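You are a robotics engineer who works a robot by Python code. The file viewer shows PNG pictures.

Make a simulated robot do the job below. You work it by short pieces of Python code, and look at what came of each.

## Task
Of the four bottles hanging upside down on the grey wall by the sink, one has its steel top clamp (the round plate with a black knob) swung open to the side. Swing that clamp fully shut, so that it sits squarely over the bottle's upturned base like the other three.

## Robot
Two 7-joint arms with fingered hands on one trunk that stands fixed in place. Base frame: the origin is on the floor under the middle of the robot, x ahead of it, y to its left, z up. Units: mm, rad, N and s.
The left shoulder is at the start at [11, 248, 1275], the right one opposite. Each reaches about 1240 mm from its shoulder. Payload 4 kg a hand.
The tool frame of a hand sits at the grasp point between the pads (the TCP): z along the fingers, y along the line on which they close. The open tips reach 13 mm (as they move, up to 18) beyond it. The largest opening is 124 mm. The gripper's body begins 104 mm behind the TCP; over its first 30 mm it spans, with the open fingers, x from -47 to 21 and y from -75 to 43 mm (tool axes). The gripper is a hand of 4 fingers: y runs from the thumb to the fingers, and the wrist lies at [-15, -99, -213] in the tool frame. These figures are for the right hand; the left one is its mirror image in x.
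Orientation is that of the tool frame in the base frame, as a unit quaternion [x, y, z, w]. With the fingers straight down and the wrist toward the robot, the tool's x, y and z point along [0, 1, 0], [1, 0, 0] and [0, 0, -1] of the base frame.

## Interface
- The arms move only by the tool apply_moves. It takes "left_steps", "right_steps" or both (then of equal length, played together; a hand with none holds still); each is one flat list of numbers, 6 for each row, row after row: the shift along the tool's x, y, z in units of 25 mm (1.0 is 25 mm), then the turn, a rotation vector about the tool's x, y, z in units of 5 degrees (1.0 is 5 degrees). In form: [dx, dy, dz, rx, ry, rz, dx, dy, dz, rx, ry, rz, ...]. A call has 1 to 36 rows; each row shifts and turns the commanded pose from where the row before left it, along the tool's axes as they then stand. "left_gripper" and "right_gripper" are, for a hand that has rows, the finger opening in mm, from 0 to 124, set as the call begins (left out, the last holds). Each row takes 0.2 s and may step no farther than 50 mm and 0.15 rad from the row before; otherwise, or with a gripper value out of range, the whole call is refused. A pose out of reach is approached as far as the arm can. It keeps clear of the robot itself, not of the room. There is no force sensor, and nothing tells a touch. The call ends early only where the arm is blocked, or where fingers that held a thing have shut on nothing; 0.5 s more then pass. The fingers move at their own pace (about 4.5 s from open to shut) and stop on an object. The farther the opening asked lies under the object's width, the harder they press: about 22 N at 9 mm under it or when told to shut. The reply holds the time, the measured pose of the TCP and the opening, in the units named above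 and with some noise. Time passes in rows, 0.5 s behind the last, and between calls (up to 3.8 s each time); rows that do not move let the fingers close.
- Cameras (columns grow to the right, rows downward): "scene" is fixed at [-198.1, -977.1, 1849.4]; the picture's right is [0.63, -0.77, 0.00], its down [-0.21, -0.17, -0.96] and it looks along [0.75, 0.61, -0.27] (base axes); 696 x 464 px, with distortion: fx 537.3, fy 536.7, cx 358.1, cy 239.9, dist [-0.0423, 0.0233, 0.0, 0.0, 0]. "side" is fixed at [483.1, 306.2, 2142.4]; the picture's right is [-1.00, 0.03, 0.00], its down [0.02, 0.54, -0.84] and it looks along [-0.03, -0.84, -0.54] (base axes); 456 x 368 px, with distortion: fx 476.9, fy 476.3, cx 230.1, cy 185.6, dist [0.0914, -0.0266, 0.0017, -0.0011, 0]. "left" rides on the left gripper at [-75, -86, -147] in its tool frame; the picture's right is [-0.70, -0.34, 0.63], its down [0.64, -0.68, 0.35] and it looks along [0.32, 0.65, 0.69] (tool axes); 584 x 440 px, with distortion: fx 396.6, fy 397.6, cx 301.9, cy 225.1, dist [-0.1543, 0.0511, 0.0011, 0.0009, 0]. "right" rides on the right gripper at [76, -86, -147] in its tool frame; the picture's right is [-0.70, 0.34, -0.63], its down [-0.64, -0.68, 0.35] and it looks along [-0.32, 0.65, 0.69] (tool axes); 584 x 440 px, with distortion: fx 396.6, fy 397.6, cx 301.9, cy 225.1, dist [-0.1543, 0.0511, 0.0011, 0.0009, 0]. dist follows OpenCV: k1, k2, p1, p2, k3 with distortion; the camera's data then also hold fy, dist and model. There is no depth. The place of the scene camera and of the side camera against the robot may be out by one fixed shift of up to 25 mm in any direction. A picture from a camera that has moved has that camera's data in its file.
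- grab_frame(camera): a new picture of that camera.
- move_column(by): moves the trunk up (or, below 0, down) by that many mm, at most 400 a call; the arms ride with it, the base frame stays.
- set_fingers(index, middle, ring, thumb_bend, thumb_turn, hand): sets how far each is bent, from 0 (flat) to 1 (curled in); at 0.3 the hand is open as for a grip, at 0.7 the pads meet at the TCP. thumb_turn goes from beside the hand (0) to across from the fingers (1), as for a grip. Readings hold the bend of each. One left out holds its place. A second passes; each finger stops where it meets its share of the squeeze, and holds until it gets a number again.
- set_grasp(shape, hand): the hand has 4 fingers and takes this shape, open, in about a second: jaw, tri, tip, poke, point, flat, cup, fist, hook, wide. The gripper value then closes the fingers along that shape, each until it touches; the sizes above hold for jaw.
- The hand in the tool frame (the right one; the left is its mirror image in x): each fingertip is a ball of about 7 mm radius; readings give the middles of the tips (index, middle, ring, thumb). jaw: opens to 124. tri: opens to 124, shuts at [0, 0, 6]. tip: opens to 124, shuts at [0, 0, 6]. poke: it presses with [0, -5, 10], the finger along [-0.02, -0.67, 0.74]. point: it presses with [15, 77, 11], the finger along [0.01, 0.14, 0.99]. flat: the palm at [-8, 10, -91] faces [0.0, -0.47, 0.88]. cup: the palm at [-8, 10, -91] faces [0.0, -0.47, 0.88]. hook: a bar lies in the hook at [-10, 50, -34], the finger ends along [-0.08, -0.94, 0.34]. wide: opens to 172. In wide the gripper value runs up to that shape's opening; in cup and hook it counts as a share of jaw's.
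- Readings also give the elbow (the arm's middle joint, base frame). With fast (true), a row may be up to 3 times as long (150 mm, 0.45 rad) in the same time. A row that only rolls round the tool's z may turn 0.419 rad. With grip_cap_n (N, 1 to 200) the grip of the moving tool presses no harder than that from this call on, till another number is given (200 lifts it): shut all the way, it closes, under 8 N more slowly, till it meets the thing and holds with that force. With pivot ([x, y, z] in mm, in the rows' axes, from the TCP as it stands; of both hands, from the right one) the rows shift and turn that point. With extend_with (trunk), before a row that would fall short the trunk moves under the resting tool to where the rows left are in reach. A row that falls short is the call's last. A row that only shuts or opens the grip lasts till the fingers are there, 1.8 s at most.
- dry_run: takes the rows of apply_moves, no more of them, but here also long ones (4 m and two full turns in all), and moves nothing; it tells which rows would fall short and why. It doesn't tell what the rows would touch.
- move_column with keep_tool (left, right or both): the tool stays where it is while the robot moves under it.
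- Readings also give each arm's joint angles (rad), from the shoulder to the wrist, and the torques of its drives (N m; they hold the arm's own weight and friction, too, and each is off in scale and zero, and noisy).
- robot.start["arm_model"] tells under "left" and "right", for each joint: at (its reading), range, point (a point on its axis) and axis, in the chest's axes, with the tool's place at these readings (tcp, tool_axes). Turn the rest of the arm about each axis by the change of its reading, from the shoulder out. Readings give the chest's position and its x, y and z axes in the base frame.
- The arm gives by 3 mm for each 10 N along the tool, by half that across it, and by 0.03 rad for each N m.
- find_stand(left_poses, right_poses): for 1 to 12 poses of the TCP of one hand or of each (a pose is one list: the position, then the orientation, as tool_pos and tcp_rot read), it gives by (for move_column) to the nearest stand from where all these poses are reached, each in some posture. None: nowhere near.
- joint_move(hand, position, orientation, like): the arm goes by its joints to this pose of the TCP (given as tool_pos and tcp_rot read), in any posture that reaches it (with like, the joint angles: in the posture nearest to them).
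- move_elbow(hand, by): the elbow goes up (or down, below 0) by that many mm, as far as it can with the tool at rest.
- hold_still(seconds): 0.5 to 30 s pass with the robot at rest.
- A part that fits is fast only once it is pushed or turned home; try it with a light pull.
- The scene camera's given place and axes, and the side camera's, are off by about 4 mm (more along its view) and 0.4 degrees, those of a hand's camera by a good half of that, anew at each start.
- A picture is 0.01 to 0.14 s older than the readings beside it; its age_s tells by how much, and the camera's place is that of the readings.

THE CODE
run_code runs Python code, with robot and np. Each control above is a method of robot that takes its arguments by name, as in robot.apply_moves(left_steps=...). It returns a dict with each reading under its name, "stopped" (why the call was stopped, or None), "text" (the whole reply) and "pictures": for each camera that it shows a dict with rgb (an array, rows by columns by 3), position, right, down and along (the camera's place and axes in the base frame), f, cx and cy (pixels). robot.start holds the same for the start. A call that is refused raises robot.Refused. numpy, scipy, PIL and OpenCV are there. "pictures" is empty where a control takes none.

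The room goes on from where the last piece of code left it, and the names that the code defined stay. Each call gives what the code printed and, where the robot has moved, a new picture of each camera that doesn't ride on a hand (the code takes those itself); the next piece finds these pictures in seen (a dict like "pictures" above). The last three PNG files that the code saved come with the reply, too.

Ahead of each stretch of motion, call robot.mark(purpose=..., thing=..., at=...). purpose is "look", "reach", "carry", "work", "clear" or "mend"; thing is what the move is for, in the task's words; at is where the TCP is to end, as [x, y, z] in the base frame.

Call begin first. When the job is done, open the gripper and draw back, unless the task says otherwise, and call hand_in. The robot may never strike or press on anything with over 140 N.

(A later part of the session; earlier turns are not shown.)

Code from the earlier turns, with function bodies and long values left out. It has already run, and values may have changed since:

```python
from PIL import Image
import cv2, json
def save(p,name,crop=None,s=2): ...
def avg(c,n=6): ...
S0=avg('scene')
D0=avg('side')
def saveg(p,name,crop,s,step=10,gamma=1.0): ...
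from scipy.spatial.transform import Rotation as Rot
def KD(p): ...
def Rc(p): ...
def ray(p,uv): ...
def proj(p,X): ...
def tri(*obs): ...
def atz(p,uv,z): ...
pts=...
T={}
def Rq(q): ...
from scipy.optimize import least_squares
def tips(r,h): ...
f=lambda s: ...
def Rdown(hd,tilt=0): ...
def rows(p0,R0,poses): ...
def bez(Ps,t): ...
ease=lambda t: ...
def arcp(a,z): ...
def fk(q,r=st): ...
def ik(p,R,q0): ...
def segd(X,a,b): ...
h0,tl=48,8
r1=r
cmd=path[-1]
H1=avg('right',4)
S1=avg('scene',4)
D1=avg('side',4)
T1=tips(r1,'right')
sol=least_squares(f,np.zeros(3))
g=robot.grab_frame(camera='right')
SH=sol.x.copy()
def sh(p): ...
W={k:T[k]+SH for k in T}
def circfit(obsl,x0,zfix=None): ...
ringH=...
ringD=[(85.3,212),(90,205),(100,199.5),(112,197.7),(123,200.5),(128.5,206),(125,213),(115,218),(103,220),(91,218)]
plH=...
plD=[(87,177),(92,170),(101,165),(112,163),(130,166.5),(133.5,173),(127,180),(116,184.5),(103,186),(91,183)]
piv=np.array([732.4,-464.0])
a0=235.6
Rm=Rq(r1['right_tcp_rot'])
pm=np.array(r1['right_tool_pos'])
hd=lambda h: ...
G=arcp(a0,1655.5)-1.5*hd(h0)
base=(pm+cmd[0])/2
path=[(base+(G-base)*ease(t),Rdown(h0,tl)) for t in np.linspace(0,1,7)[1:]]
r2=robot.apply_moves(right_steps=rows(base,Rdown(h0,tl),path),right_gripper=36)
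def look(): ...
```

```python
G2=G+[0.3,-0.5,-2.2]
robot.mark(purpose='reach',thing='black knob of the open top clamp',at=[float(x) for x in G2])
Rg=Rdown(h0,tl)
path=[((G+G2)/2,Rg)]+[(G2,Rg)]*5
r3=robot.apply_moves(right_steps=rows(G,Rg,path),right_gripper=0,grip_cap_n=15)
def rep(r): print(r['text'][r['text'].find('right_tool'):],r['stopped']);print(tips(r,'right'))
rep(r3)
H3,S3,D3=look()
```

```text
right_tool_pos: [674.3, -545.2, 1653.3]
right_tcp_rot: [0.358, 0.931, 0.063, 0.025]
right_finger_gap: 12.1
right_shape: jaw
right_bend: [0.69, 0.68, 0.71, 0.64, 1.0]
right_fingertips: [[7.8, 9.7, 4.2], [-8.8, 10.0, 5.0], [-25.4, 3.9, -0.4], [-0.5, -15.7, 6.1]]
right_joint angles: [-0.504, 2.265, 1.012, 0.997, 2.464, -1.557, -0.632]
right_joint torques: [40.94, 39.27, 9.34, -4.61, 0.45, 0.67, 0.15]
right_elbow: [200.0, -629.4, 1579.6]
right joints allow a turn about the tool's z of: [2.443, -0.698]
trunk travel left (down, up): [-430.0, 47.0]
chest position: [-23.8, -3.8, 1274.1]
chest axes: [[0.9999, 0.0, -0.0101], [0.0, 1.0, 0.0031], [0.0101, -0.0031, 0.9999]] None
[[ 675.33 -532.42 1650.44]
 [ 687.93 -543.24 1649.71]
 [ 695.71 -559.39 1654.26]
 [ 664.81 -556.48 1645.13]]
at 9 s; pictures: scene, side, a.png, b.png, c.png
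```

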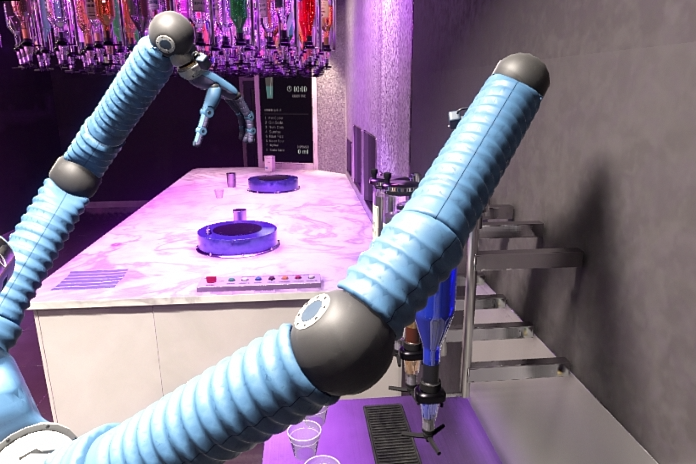

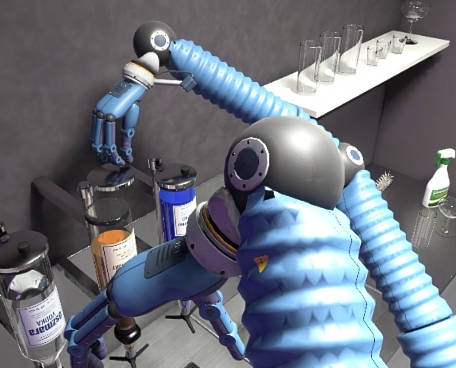

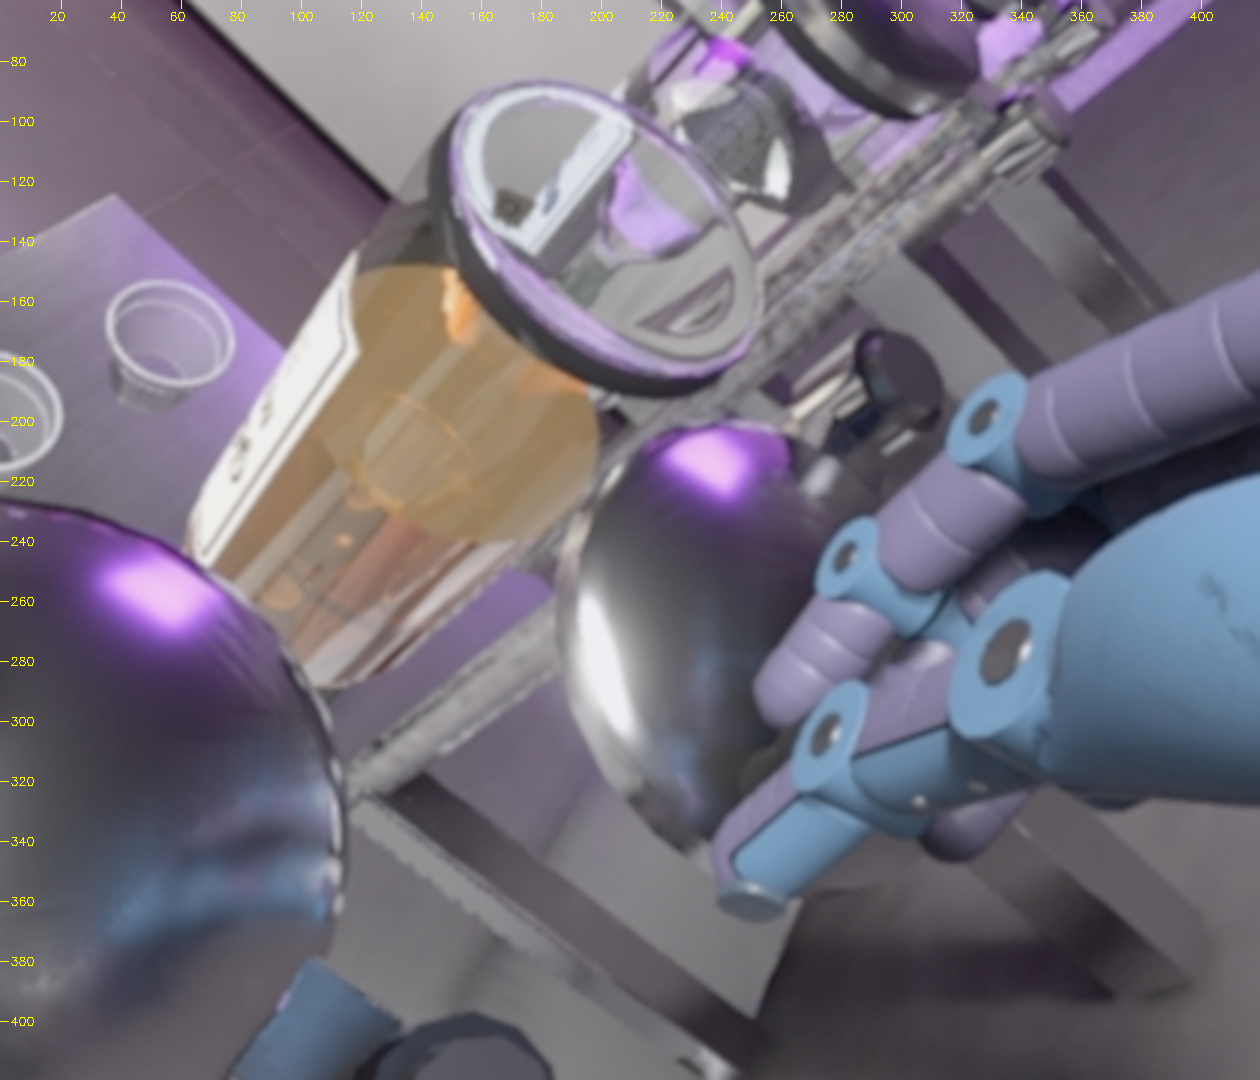

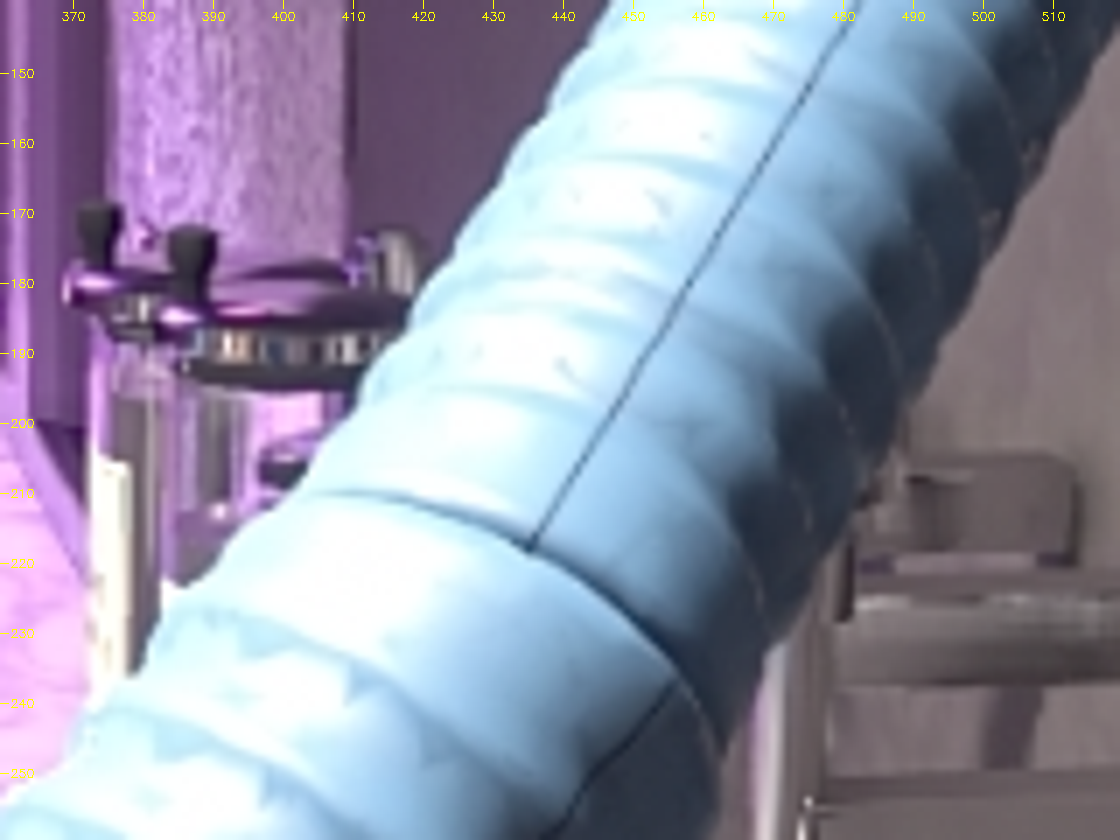

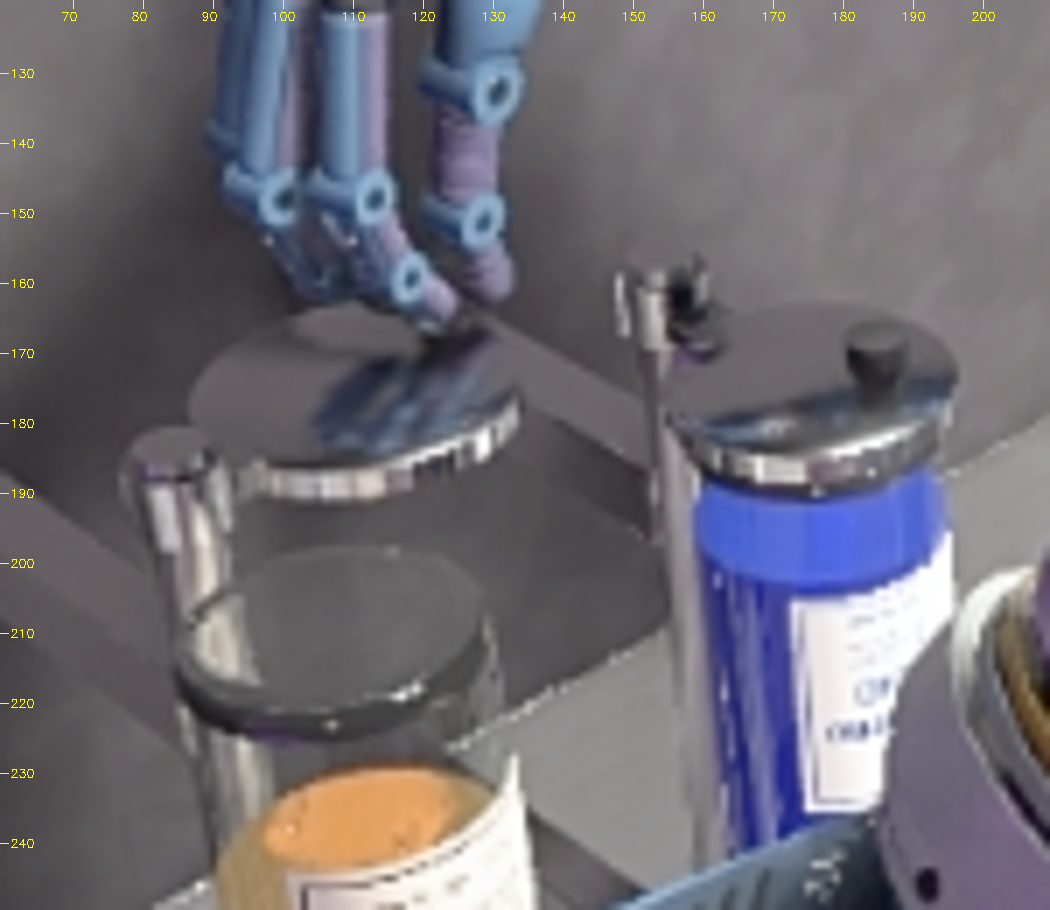

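```python
Gs=np.array([675.0,-545.6,1653.3])
def swing(d):
    Z=Rot.from_euler('z',-d,degrees=True).as_matrix();c=np.r_[piv,0]
    return c+Z@(Gs-c),Z@Rg
path=[swing(99.5*ease(t)) for t in np.linspace(0,1,25)[1:]]
rw=rows(Gs,Rg,path)
dr=robot.dry_run(right_steps=rw);print(dr['text'])
if 'every row' in dr['text']:
    robot.mark(purpose='work',thing='steel top clamp, swung shut by its black knob',at=[float(x) for x in path[-1][0]])
    r4=robot.apply_moves(right_steps=rw);print(path[-1][0],Rot.from_matrix(path[-1][1]).as_quat());rep(r4)
    H4,S4,D4=look()
```

```text
every row is in reach
right fingertips at the last pose, as now bent (base frame): [[673.0, -396.0, 1651.0], [660.0, -407.0, 1650.0], [644.0, -412.0, 1654.0], [651.0, -382.0, 1644.0]]
[ 661.39 -393.92 1653.3 ] [0.94 0.33 0.02 0.07]
right_tool_pos: [660.3, -394.0, 1654.7]
right_tcp_rot: [0.941, 0.33, 0.023, 0.069]
right_finger_gap: 9.9
right_shape: jaw
right_bend: [0.7, 0.67, 0.71, 0.65, 1.0]
right_fingertips: [[8.7, 6.9, 3.5], [-9.5, 11.7, 4.9], [-25.4, 3.9, -0.4], [-0.5, -12.7, 7.1]]
right_joint angles: [-0.312, 2.527, 0.833, 1.44, 1.662, -1.714, 1.29]
right_joint torques: [36.52, 24.27, 8.6, -11.42, -0.35, 0.38, 0.22]
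right_elbow: [170.3, -525.7, 1686.9]
right joints allow a turn about the tool's z of: [0.349, -2.618]
trunk travel left (down, up): [-430.0, 47.0]
chest position: [-23.7, -1.9, 1274.6]
chest axes: [[1.0, 0.0001, -0.0097], [-0.0001, 1.0, 0.002], [0.0097, -0.002, 1.0]] None
[[ 671.67 -394.3  1652.22]
 [ 660.55 -409.53 1651.57]
 [ 642.84 -412.83 1655.72]
 [ 652.69 -385.31 1645.83]]
at 14 s; pictures: scene, side, a.png, b.png, c.png
```

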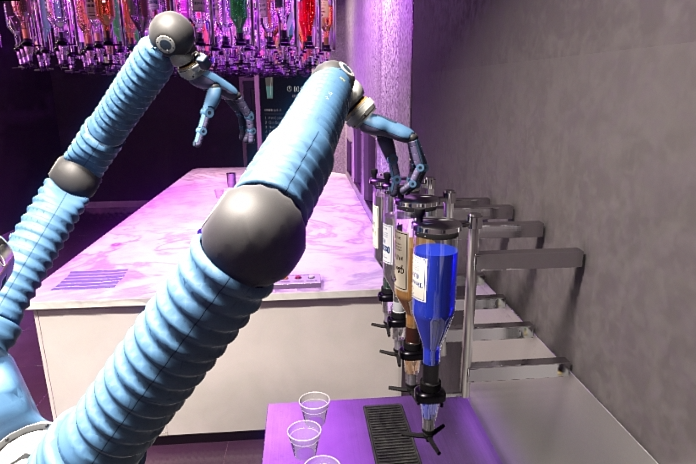

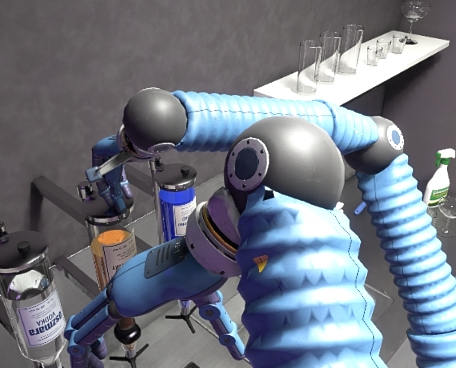

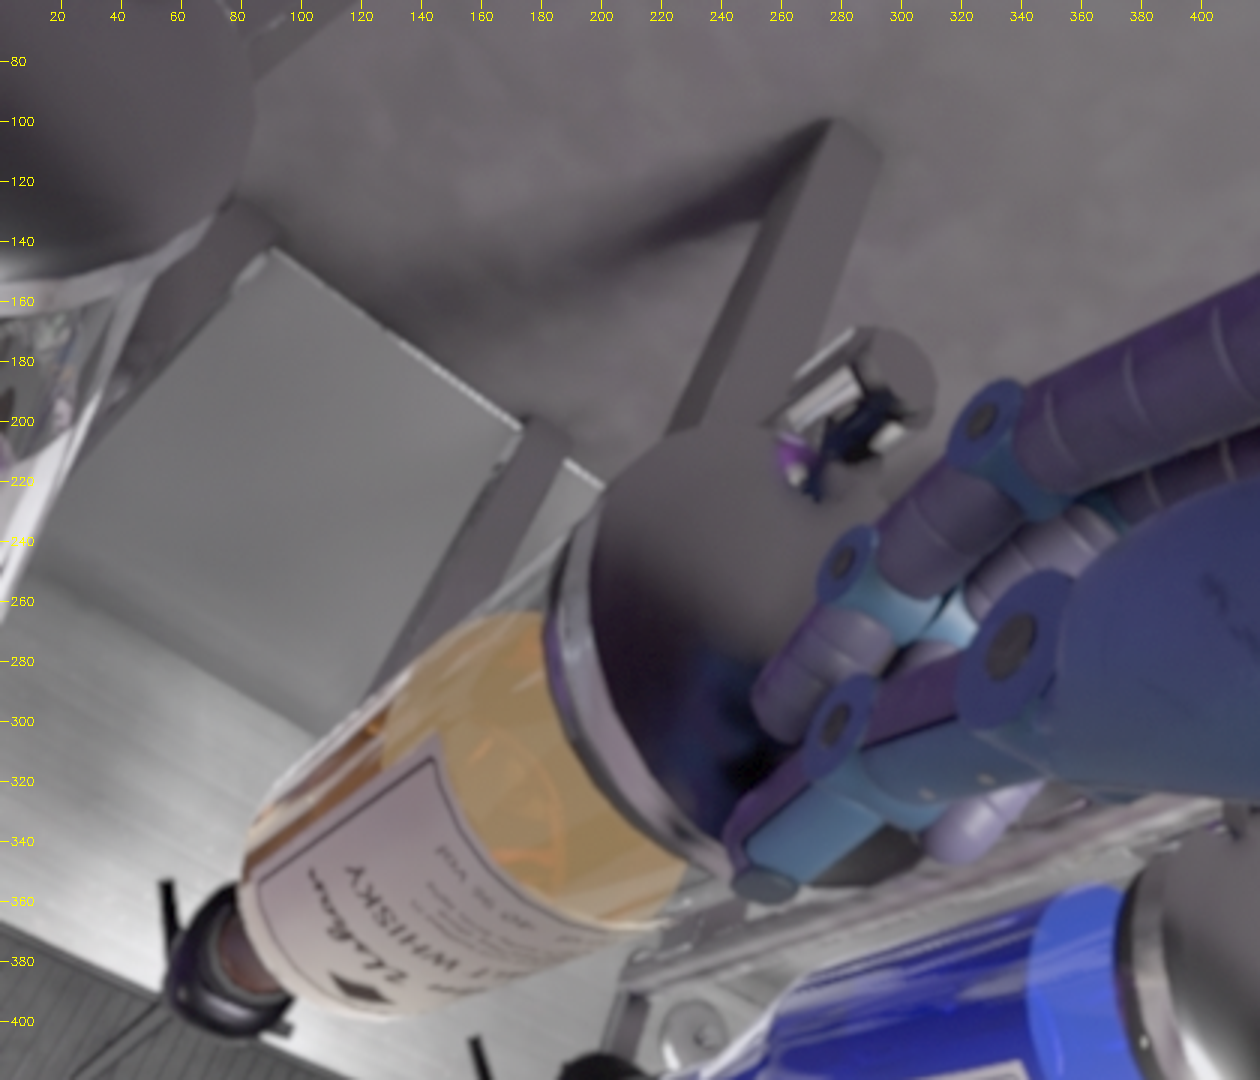

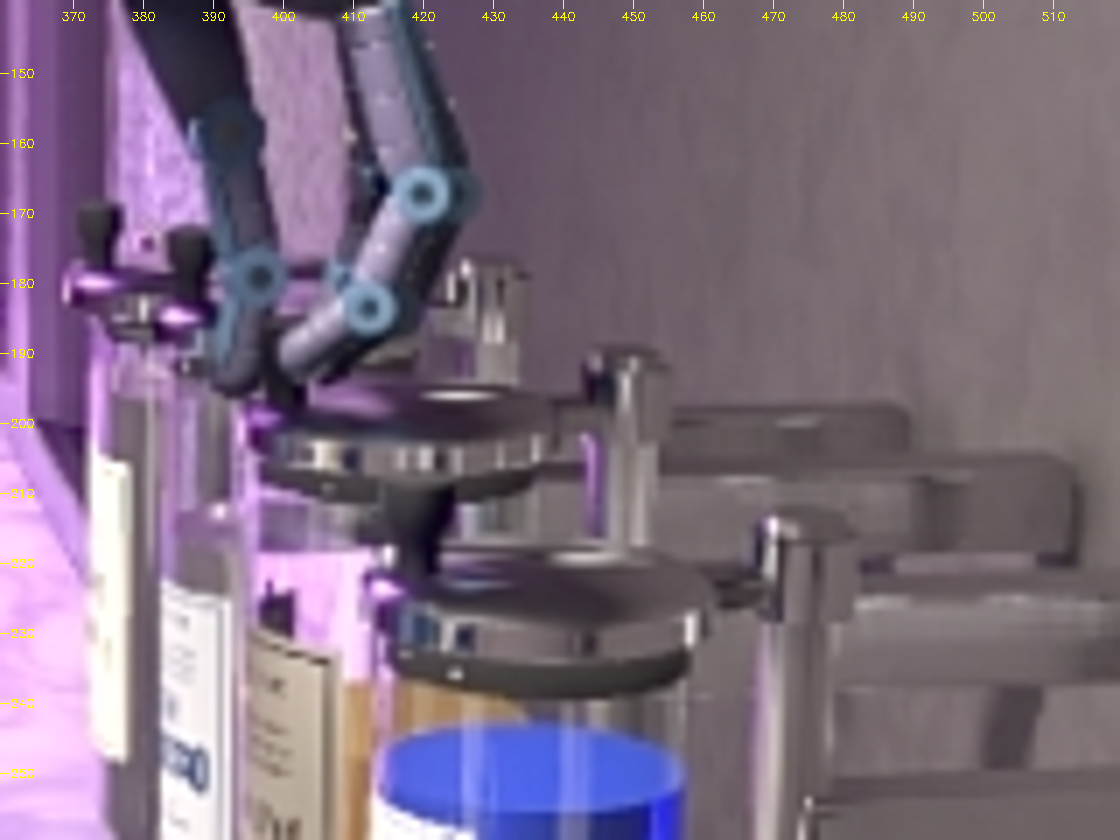

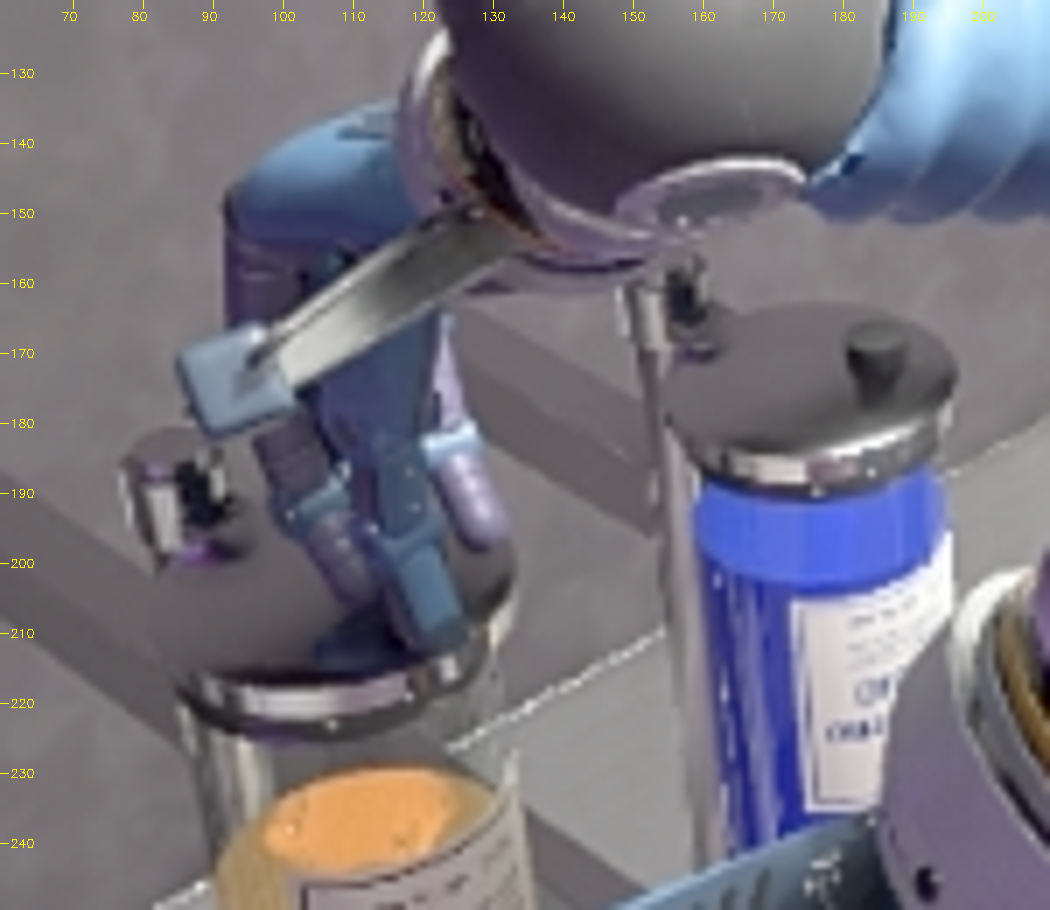

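```python
def overlay(p,name,crop,s,curves,gamma=0.7,lo=0,hi=255):
    im=p['rgb'][crop[1]:crop[3],crop[0]:crop[2]].astype(float)
    im=(255*np.clip((im-lo)/(hi-lo),0,1)**gamma).astype(np.uint8)
    im=np.array(Image.fromarray(im).resize((int(im.shape[1]*s),int(im.shape[0]*s)),Image.BICUBIC))
    for uv,col in curves:
        for u,v in uv: cv2.circle(im,(int((u-crop[0]+.5)*s),int((v-crop[1]+.5)*s)),1,col,-1)
    Image.fromarray(im).save(name)
def circ(c,r,n=60): 
    a=np.linspace(0,2*np.pi,n,endpoint=False);return np.array(c)+np.c_[r*np.cos(a),r*np.sin(a),0*a]
# plate in the side camera only
Ds=sh(D0)
zp=1634.5
xo,e=circfit([(Ds,plD)],[696,-519,zp,46],zfix=zp);print('open',xo,e)
pD=atz(Ds,(84,184),1647.5);print('post',pD)
xr,e=circfit([(Ds,ringD)],[686,-419,1622,39],zfix=1622.5);print('ring',xr,e)
d=xo[:2]-pD[:2];L=np.linalg.norm(d);print(L,np.degrees(np.arctan2(d[1],d[0]))%360)
cs=np.r_[pD[:2],zp]+L*hd(135.9)
pB=atz(Ds,(154,157),1647.5-11.5);cb=np.r_[pB[:2],zp-11.5]+L*hd(135.9)
D4=avg('side',10);H4=avg('right',6)
overlay(D4,'a.png',(70,145,205,235),10,[(proj(Ds,circ(cs,xo[3])),(0,255,0)),(proj(Ds,circ(cb,xo[3])),(0,255,0))],1,20,130)
overlay(H3,'b.png',(160,150,350,380),5,[],0.8,10,150)
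overlay(H4,'c.png',(160,150,350,380),5,[],0.8,10,150)
```

```text
open [ 696.83 -520.13 7188.54   43.51] 1.2329058188969597
post [ 733.31 -464.59 1647.5 ]
ring [ 686.28 -419.58 1622.     35.64] 2.206418512510446
66.45148894647515 236.70546041413346
at 14 s; pictures: a.png, b.png, c.png
```

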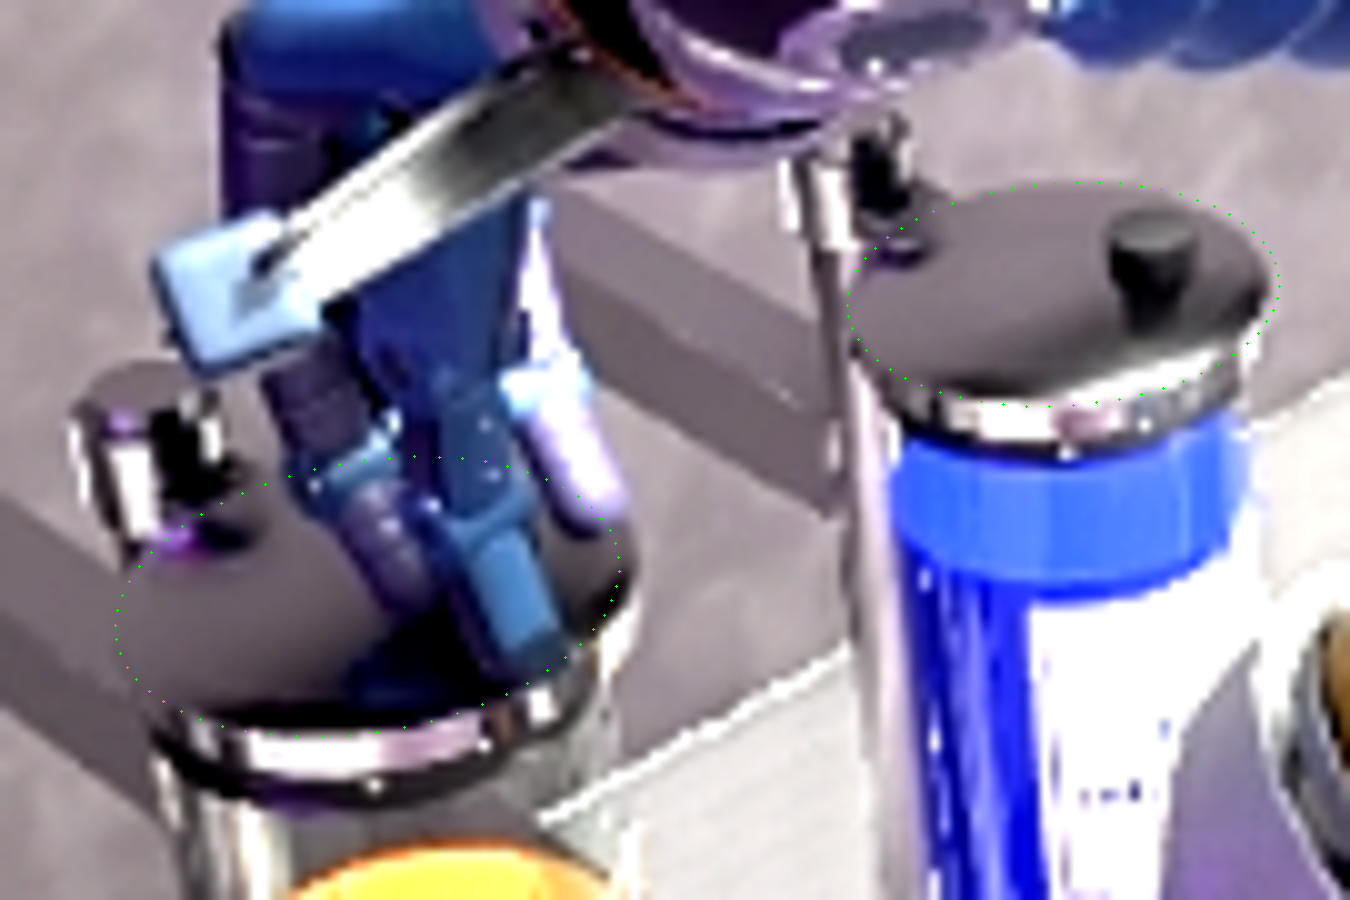

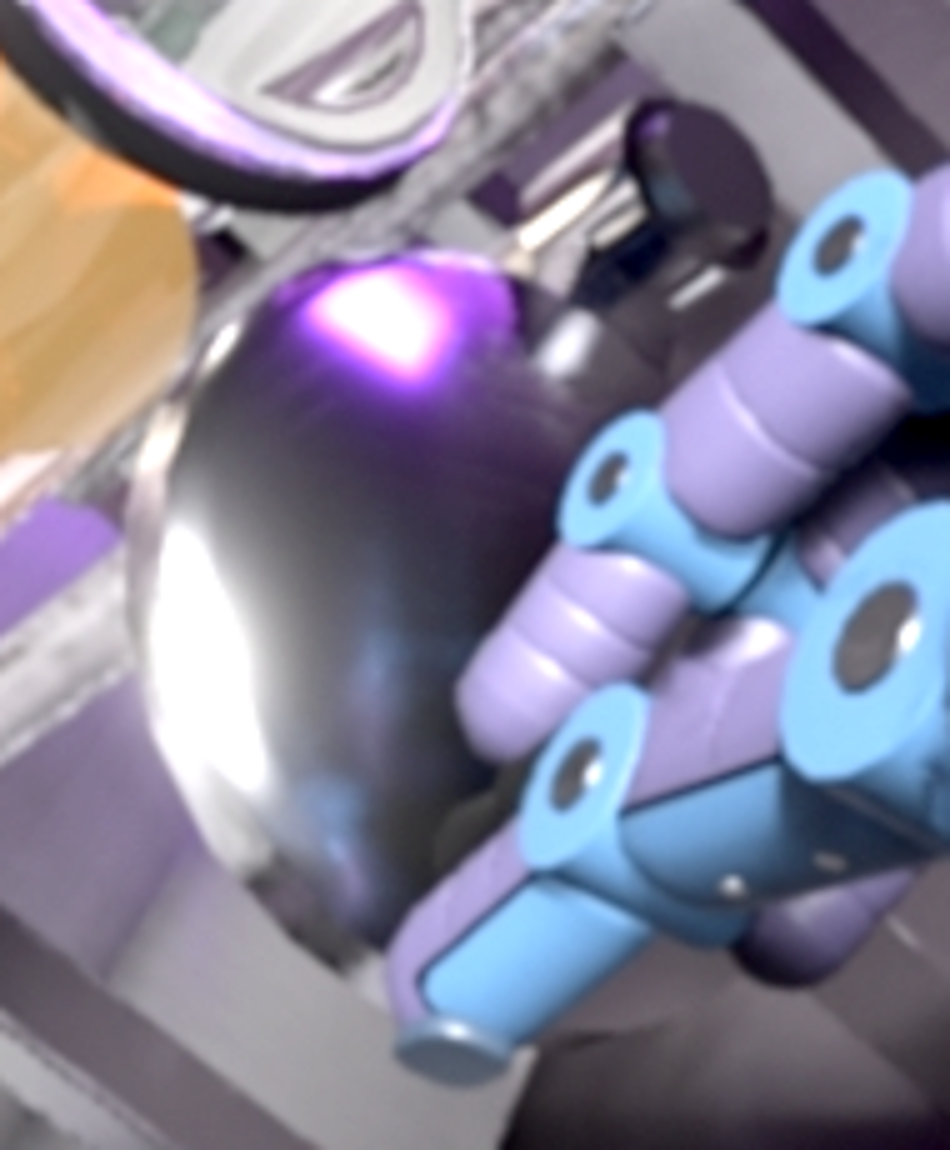

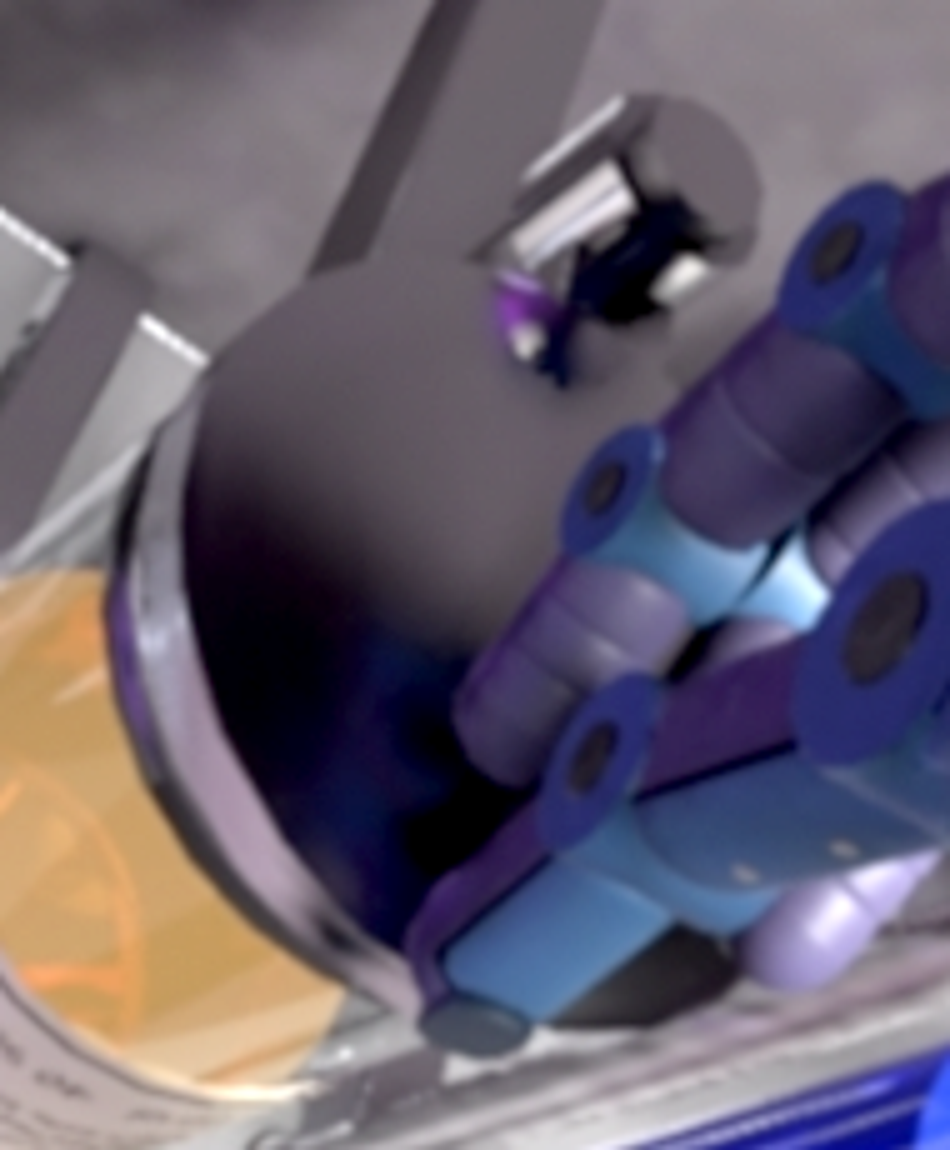

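```python
path=[swing(99.5+4.5*ease(t)) for t in np.linspace(0,1,6)[1:]]
robot.mark(purpose='work',thing='steel top clamp, pressed fully shut',at=[float(x) for x in path[-1][0]])
r5=robot.apply_moves(right_steps=rows(*swing(99.5),path));print(path[-1][0],Rot.from_matrix(path[-1][1]).as_quat()*1000);rep(r5)
D5=avg('side',10);H5=avg('right',6);S5=avg('scene',6)
overlay(D5,'a.png',(70,145,205,235),10,[(proj(Ds,circ(cs,xo[3])),(0,255,0)),(proj(Ds,circ(cb,xo[3])),(0,255,0))],1,20,130)
saveg(S5,'b.png',(360,160,500,260),9,gamma=0.8)
overlay(H5,'c.png',(160,150,350,380),5,[],0.8,10,150)
```

```text
[ 667.11 -388.56 1653.3 ] [953.98 291.66  20.39  66.71]
right_tool_pos: [665.2, -388.4, 1654.6]
right_tcp_rot: [0.954, 0.291, 0.021, 0.068]
right_finger_gap: 7.2
right_shape: jaw
right_bend: [0.71, 0.66, 0.71, 0.65, 1.0]
right_fingertips: [[6.8, 2.2, 4.6], [-9.0, 11.3, 6.8], [-25.0, 2.4, 0.3], [-0.2, -10.6, 8.1]]
right_joint angles: [-0.325, 2.564, 0.817, 1.41, 1.67, -1.749, 1.347]
right_joint torques: [33.32, 24.88, 8.82, -9.87, 0.23, 0.87, 0.49]
right_elbow: [180.3, -510.3, 1692.9]
right joints allow a turn about the tool's z of: [0.175, -2.793]
trunk travel left (down, up): [-430.0, 47.0]
chest position: [-24.7, -2.1, 1274.8]
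chest axes: [[1.0, -0.0002, -0.0091], [0.0002, 1.0, 0.0022], [0.0091, -0.0022, 1.0]] None
[[ 672.42 -386.95 1650.36]
 [ 664.52 -403.5  1649.47]
 [ 645.81 -404.36 1654.63]
 [ 659.82 -380.76 1645.08]]
at 15 s; pictures: scene, side, a.png, b.png, c.png
```

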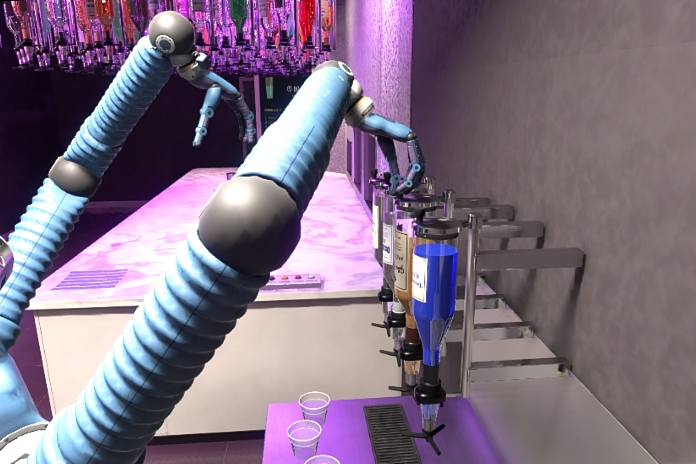

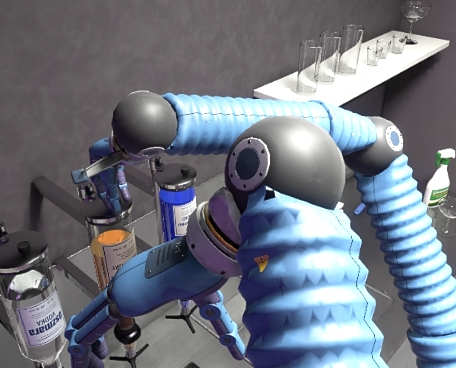

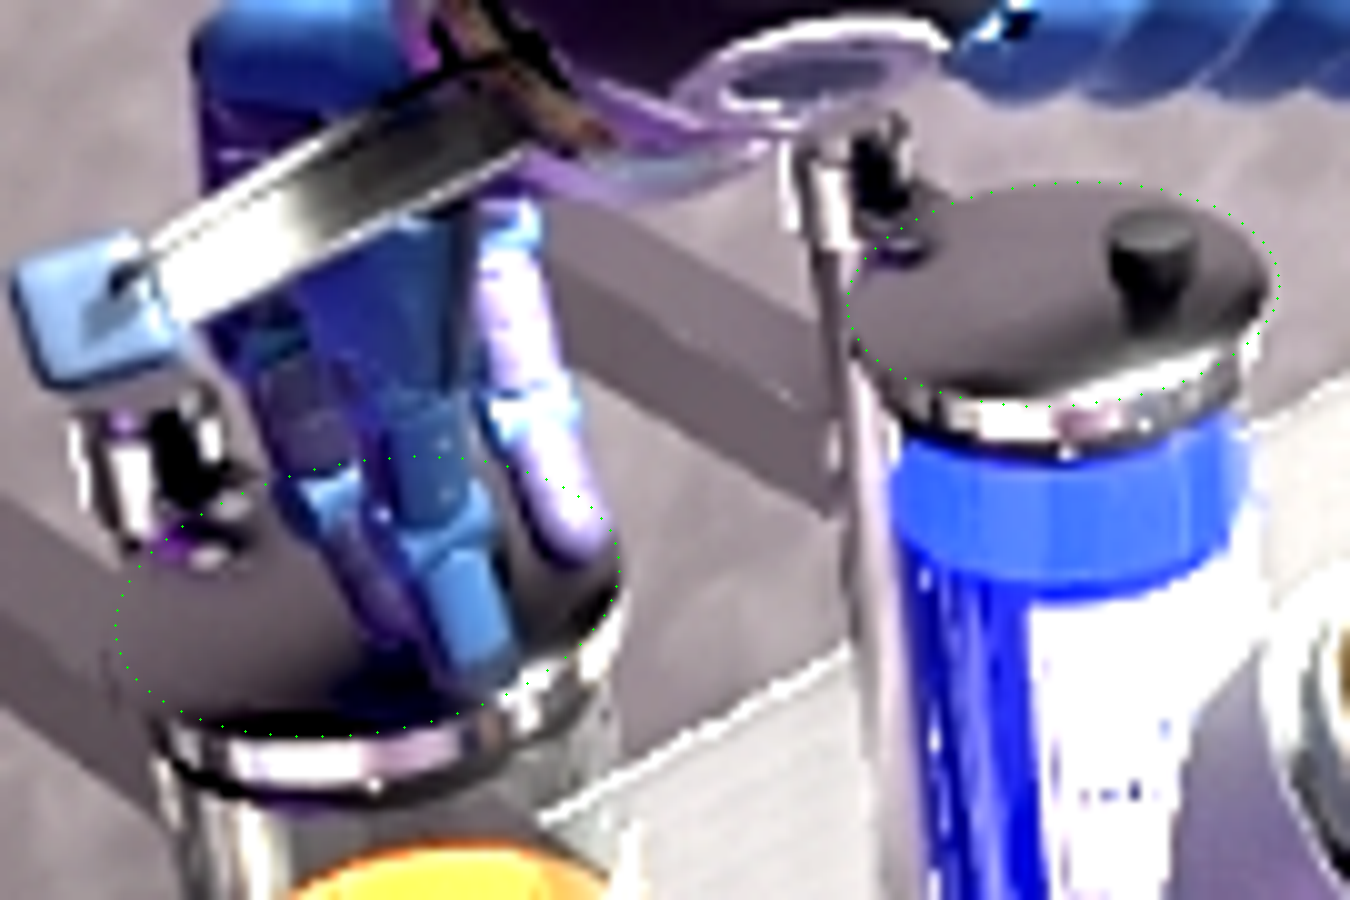

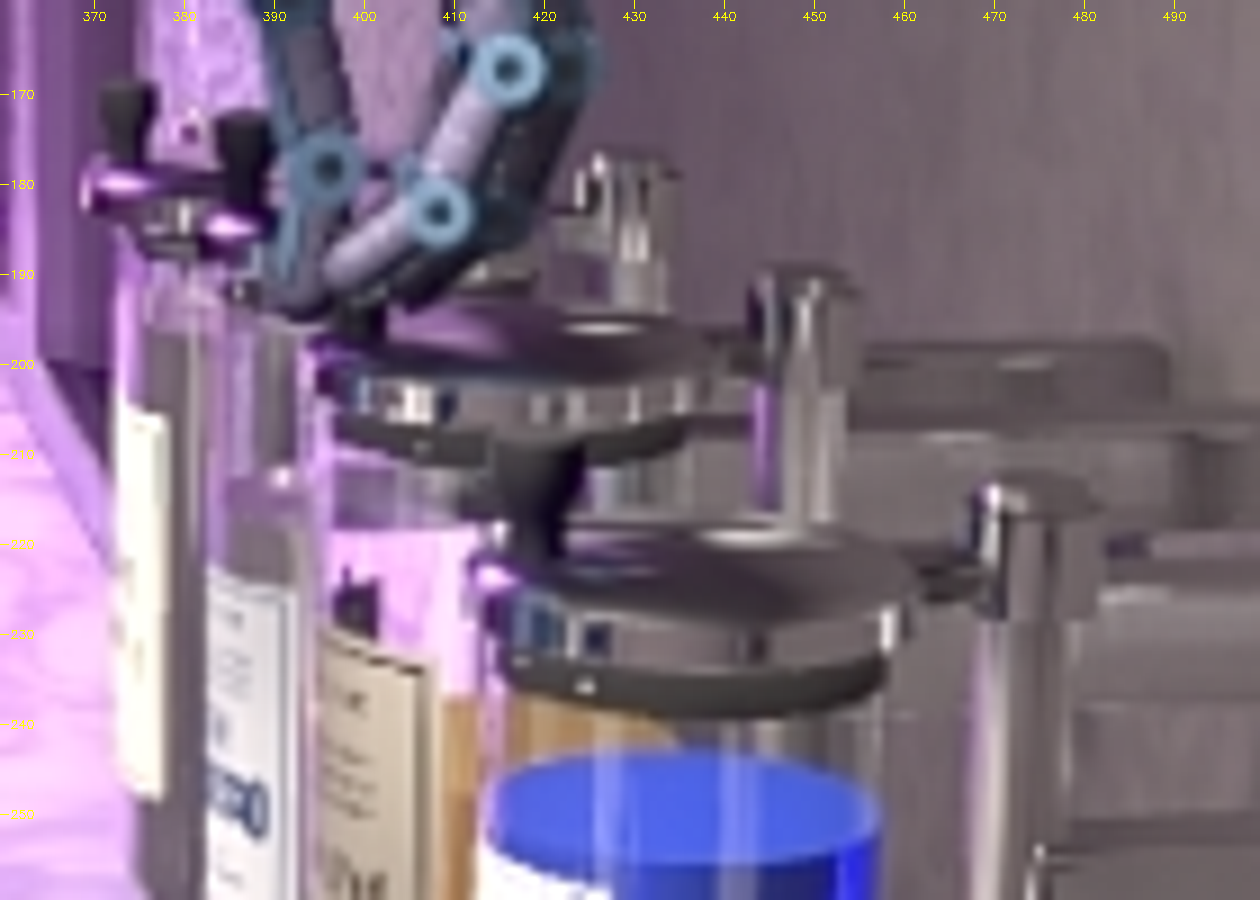

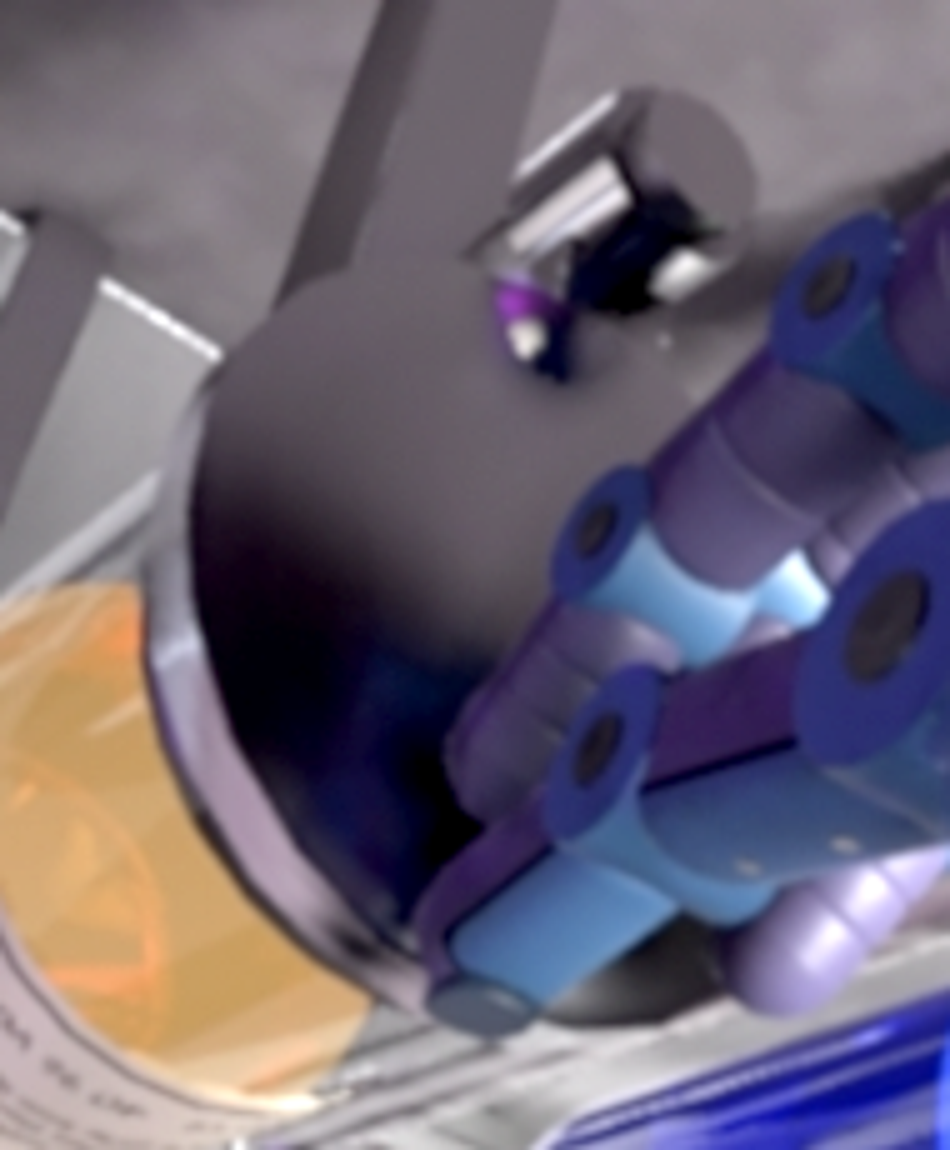

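```python
pc,Rc_=swing(104)
E=np.array([555,-400,1735.])
path=[(pc,Rc_)]*4+[(bez([pc,pc+[0,0,55],E+[50,5,0],E],ease(t)),Rdown(h0-104+20*ease(max(0,(t-0.3)/0.7)),tl)) for t in np.linspace(0,1,11)[1:]]
rw=rows(pc,Rc_,path)
dr=robot.dry_run(right_steps=rw);print(dr['text'])
if 'every row' in dr['text']:
    robot.mark(purpose='clear',thing='steel top clamp',at=[float(x) for x in E])
    r6=robot.apply_moves(right_steps=rw,right_gripper=60);rep(r6)
    D6=avg('side',10);H6=avg('right',6);S6=avg('scene',6)
    overlay(D6,'a.png',(0,145,205,275),6,[(proj(Ds,circ(cs,xo[3])),(0,255,0)),(proj(Ds,circ(cb,xo[3])),(0,255,0))],0.8)
    saveg(S6,'b.png',(360,160,500,260),9,gamma=0.8)
    saveg(H6,'c.png',(0,0,584,440),2.4,step=20,gamma=0.8)
```

```text
every row is in reach
right fingertips at the last pose, as now bent (base frame): [[560.0, -395.0, 1732.0], [559.0, -414.0, 1731.0], [541.0, -421.0, 1736.0], [546.0, -395.0, 1726.0]]
right_tool_pos: [553.6, -399.9, 1733.2]
right_tcp_rot: [0.888, 0.454, 0.033, 0.064]
right_finger_gap: 60.2
right_shape: jaw
right_bend: [0.51, 0.51, 0.51, 0.5, 1.0]
right_fingertips: [[7.5, 36.4, 5.1], [-9.3, 37.0, 4.7], [-25.6, 37.5, -0.2], [0.2, -39.8, 5.9]]
right_joint angles: [-0.199, 2.409, 0.991, 1.477, 1.7, -1.775, 1.03]
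right_joint torques: [27.18, 28.28, 7.71, -10.01, -0.48, 0.28, 0.1]
right_elbow: [113.6, -571.7, 1670.9]
right joints allow a turn about the tool's z of: [0.524, -2.269]
trunk travel left (down, up): [-430.0, 47.0]
chest position: [-24.3, -2.0, 1274.6]
chest axes: [[1.0, 0.0, -0.0095], [0.0, 1.0, 0.0021], [0.0095, -0.0021, 1.0]] None
[[ 587.79 -415.34 1733.39]
 [ 578.38 -429.27 1733.86]
 [ 568.67 -442.37 1738.77]
 [ 522.48 -377.17 1721.64]]
at 20 s; pictures: scene, side, a.png, b.png, c.png
```

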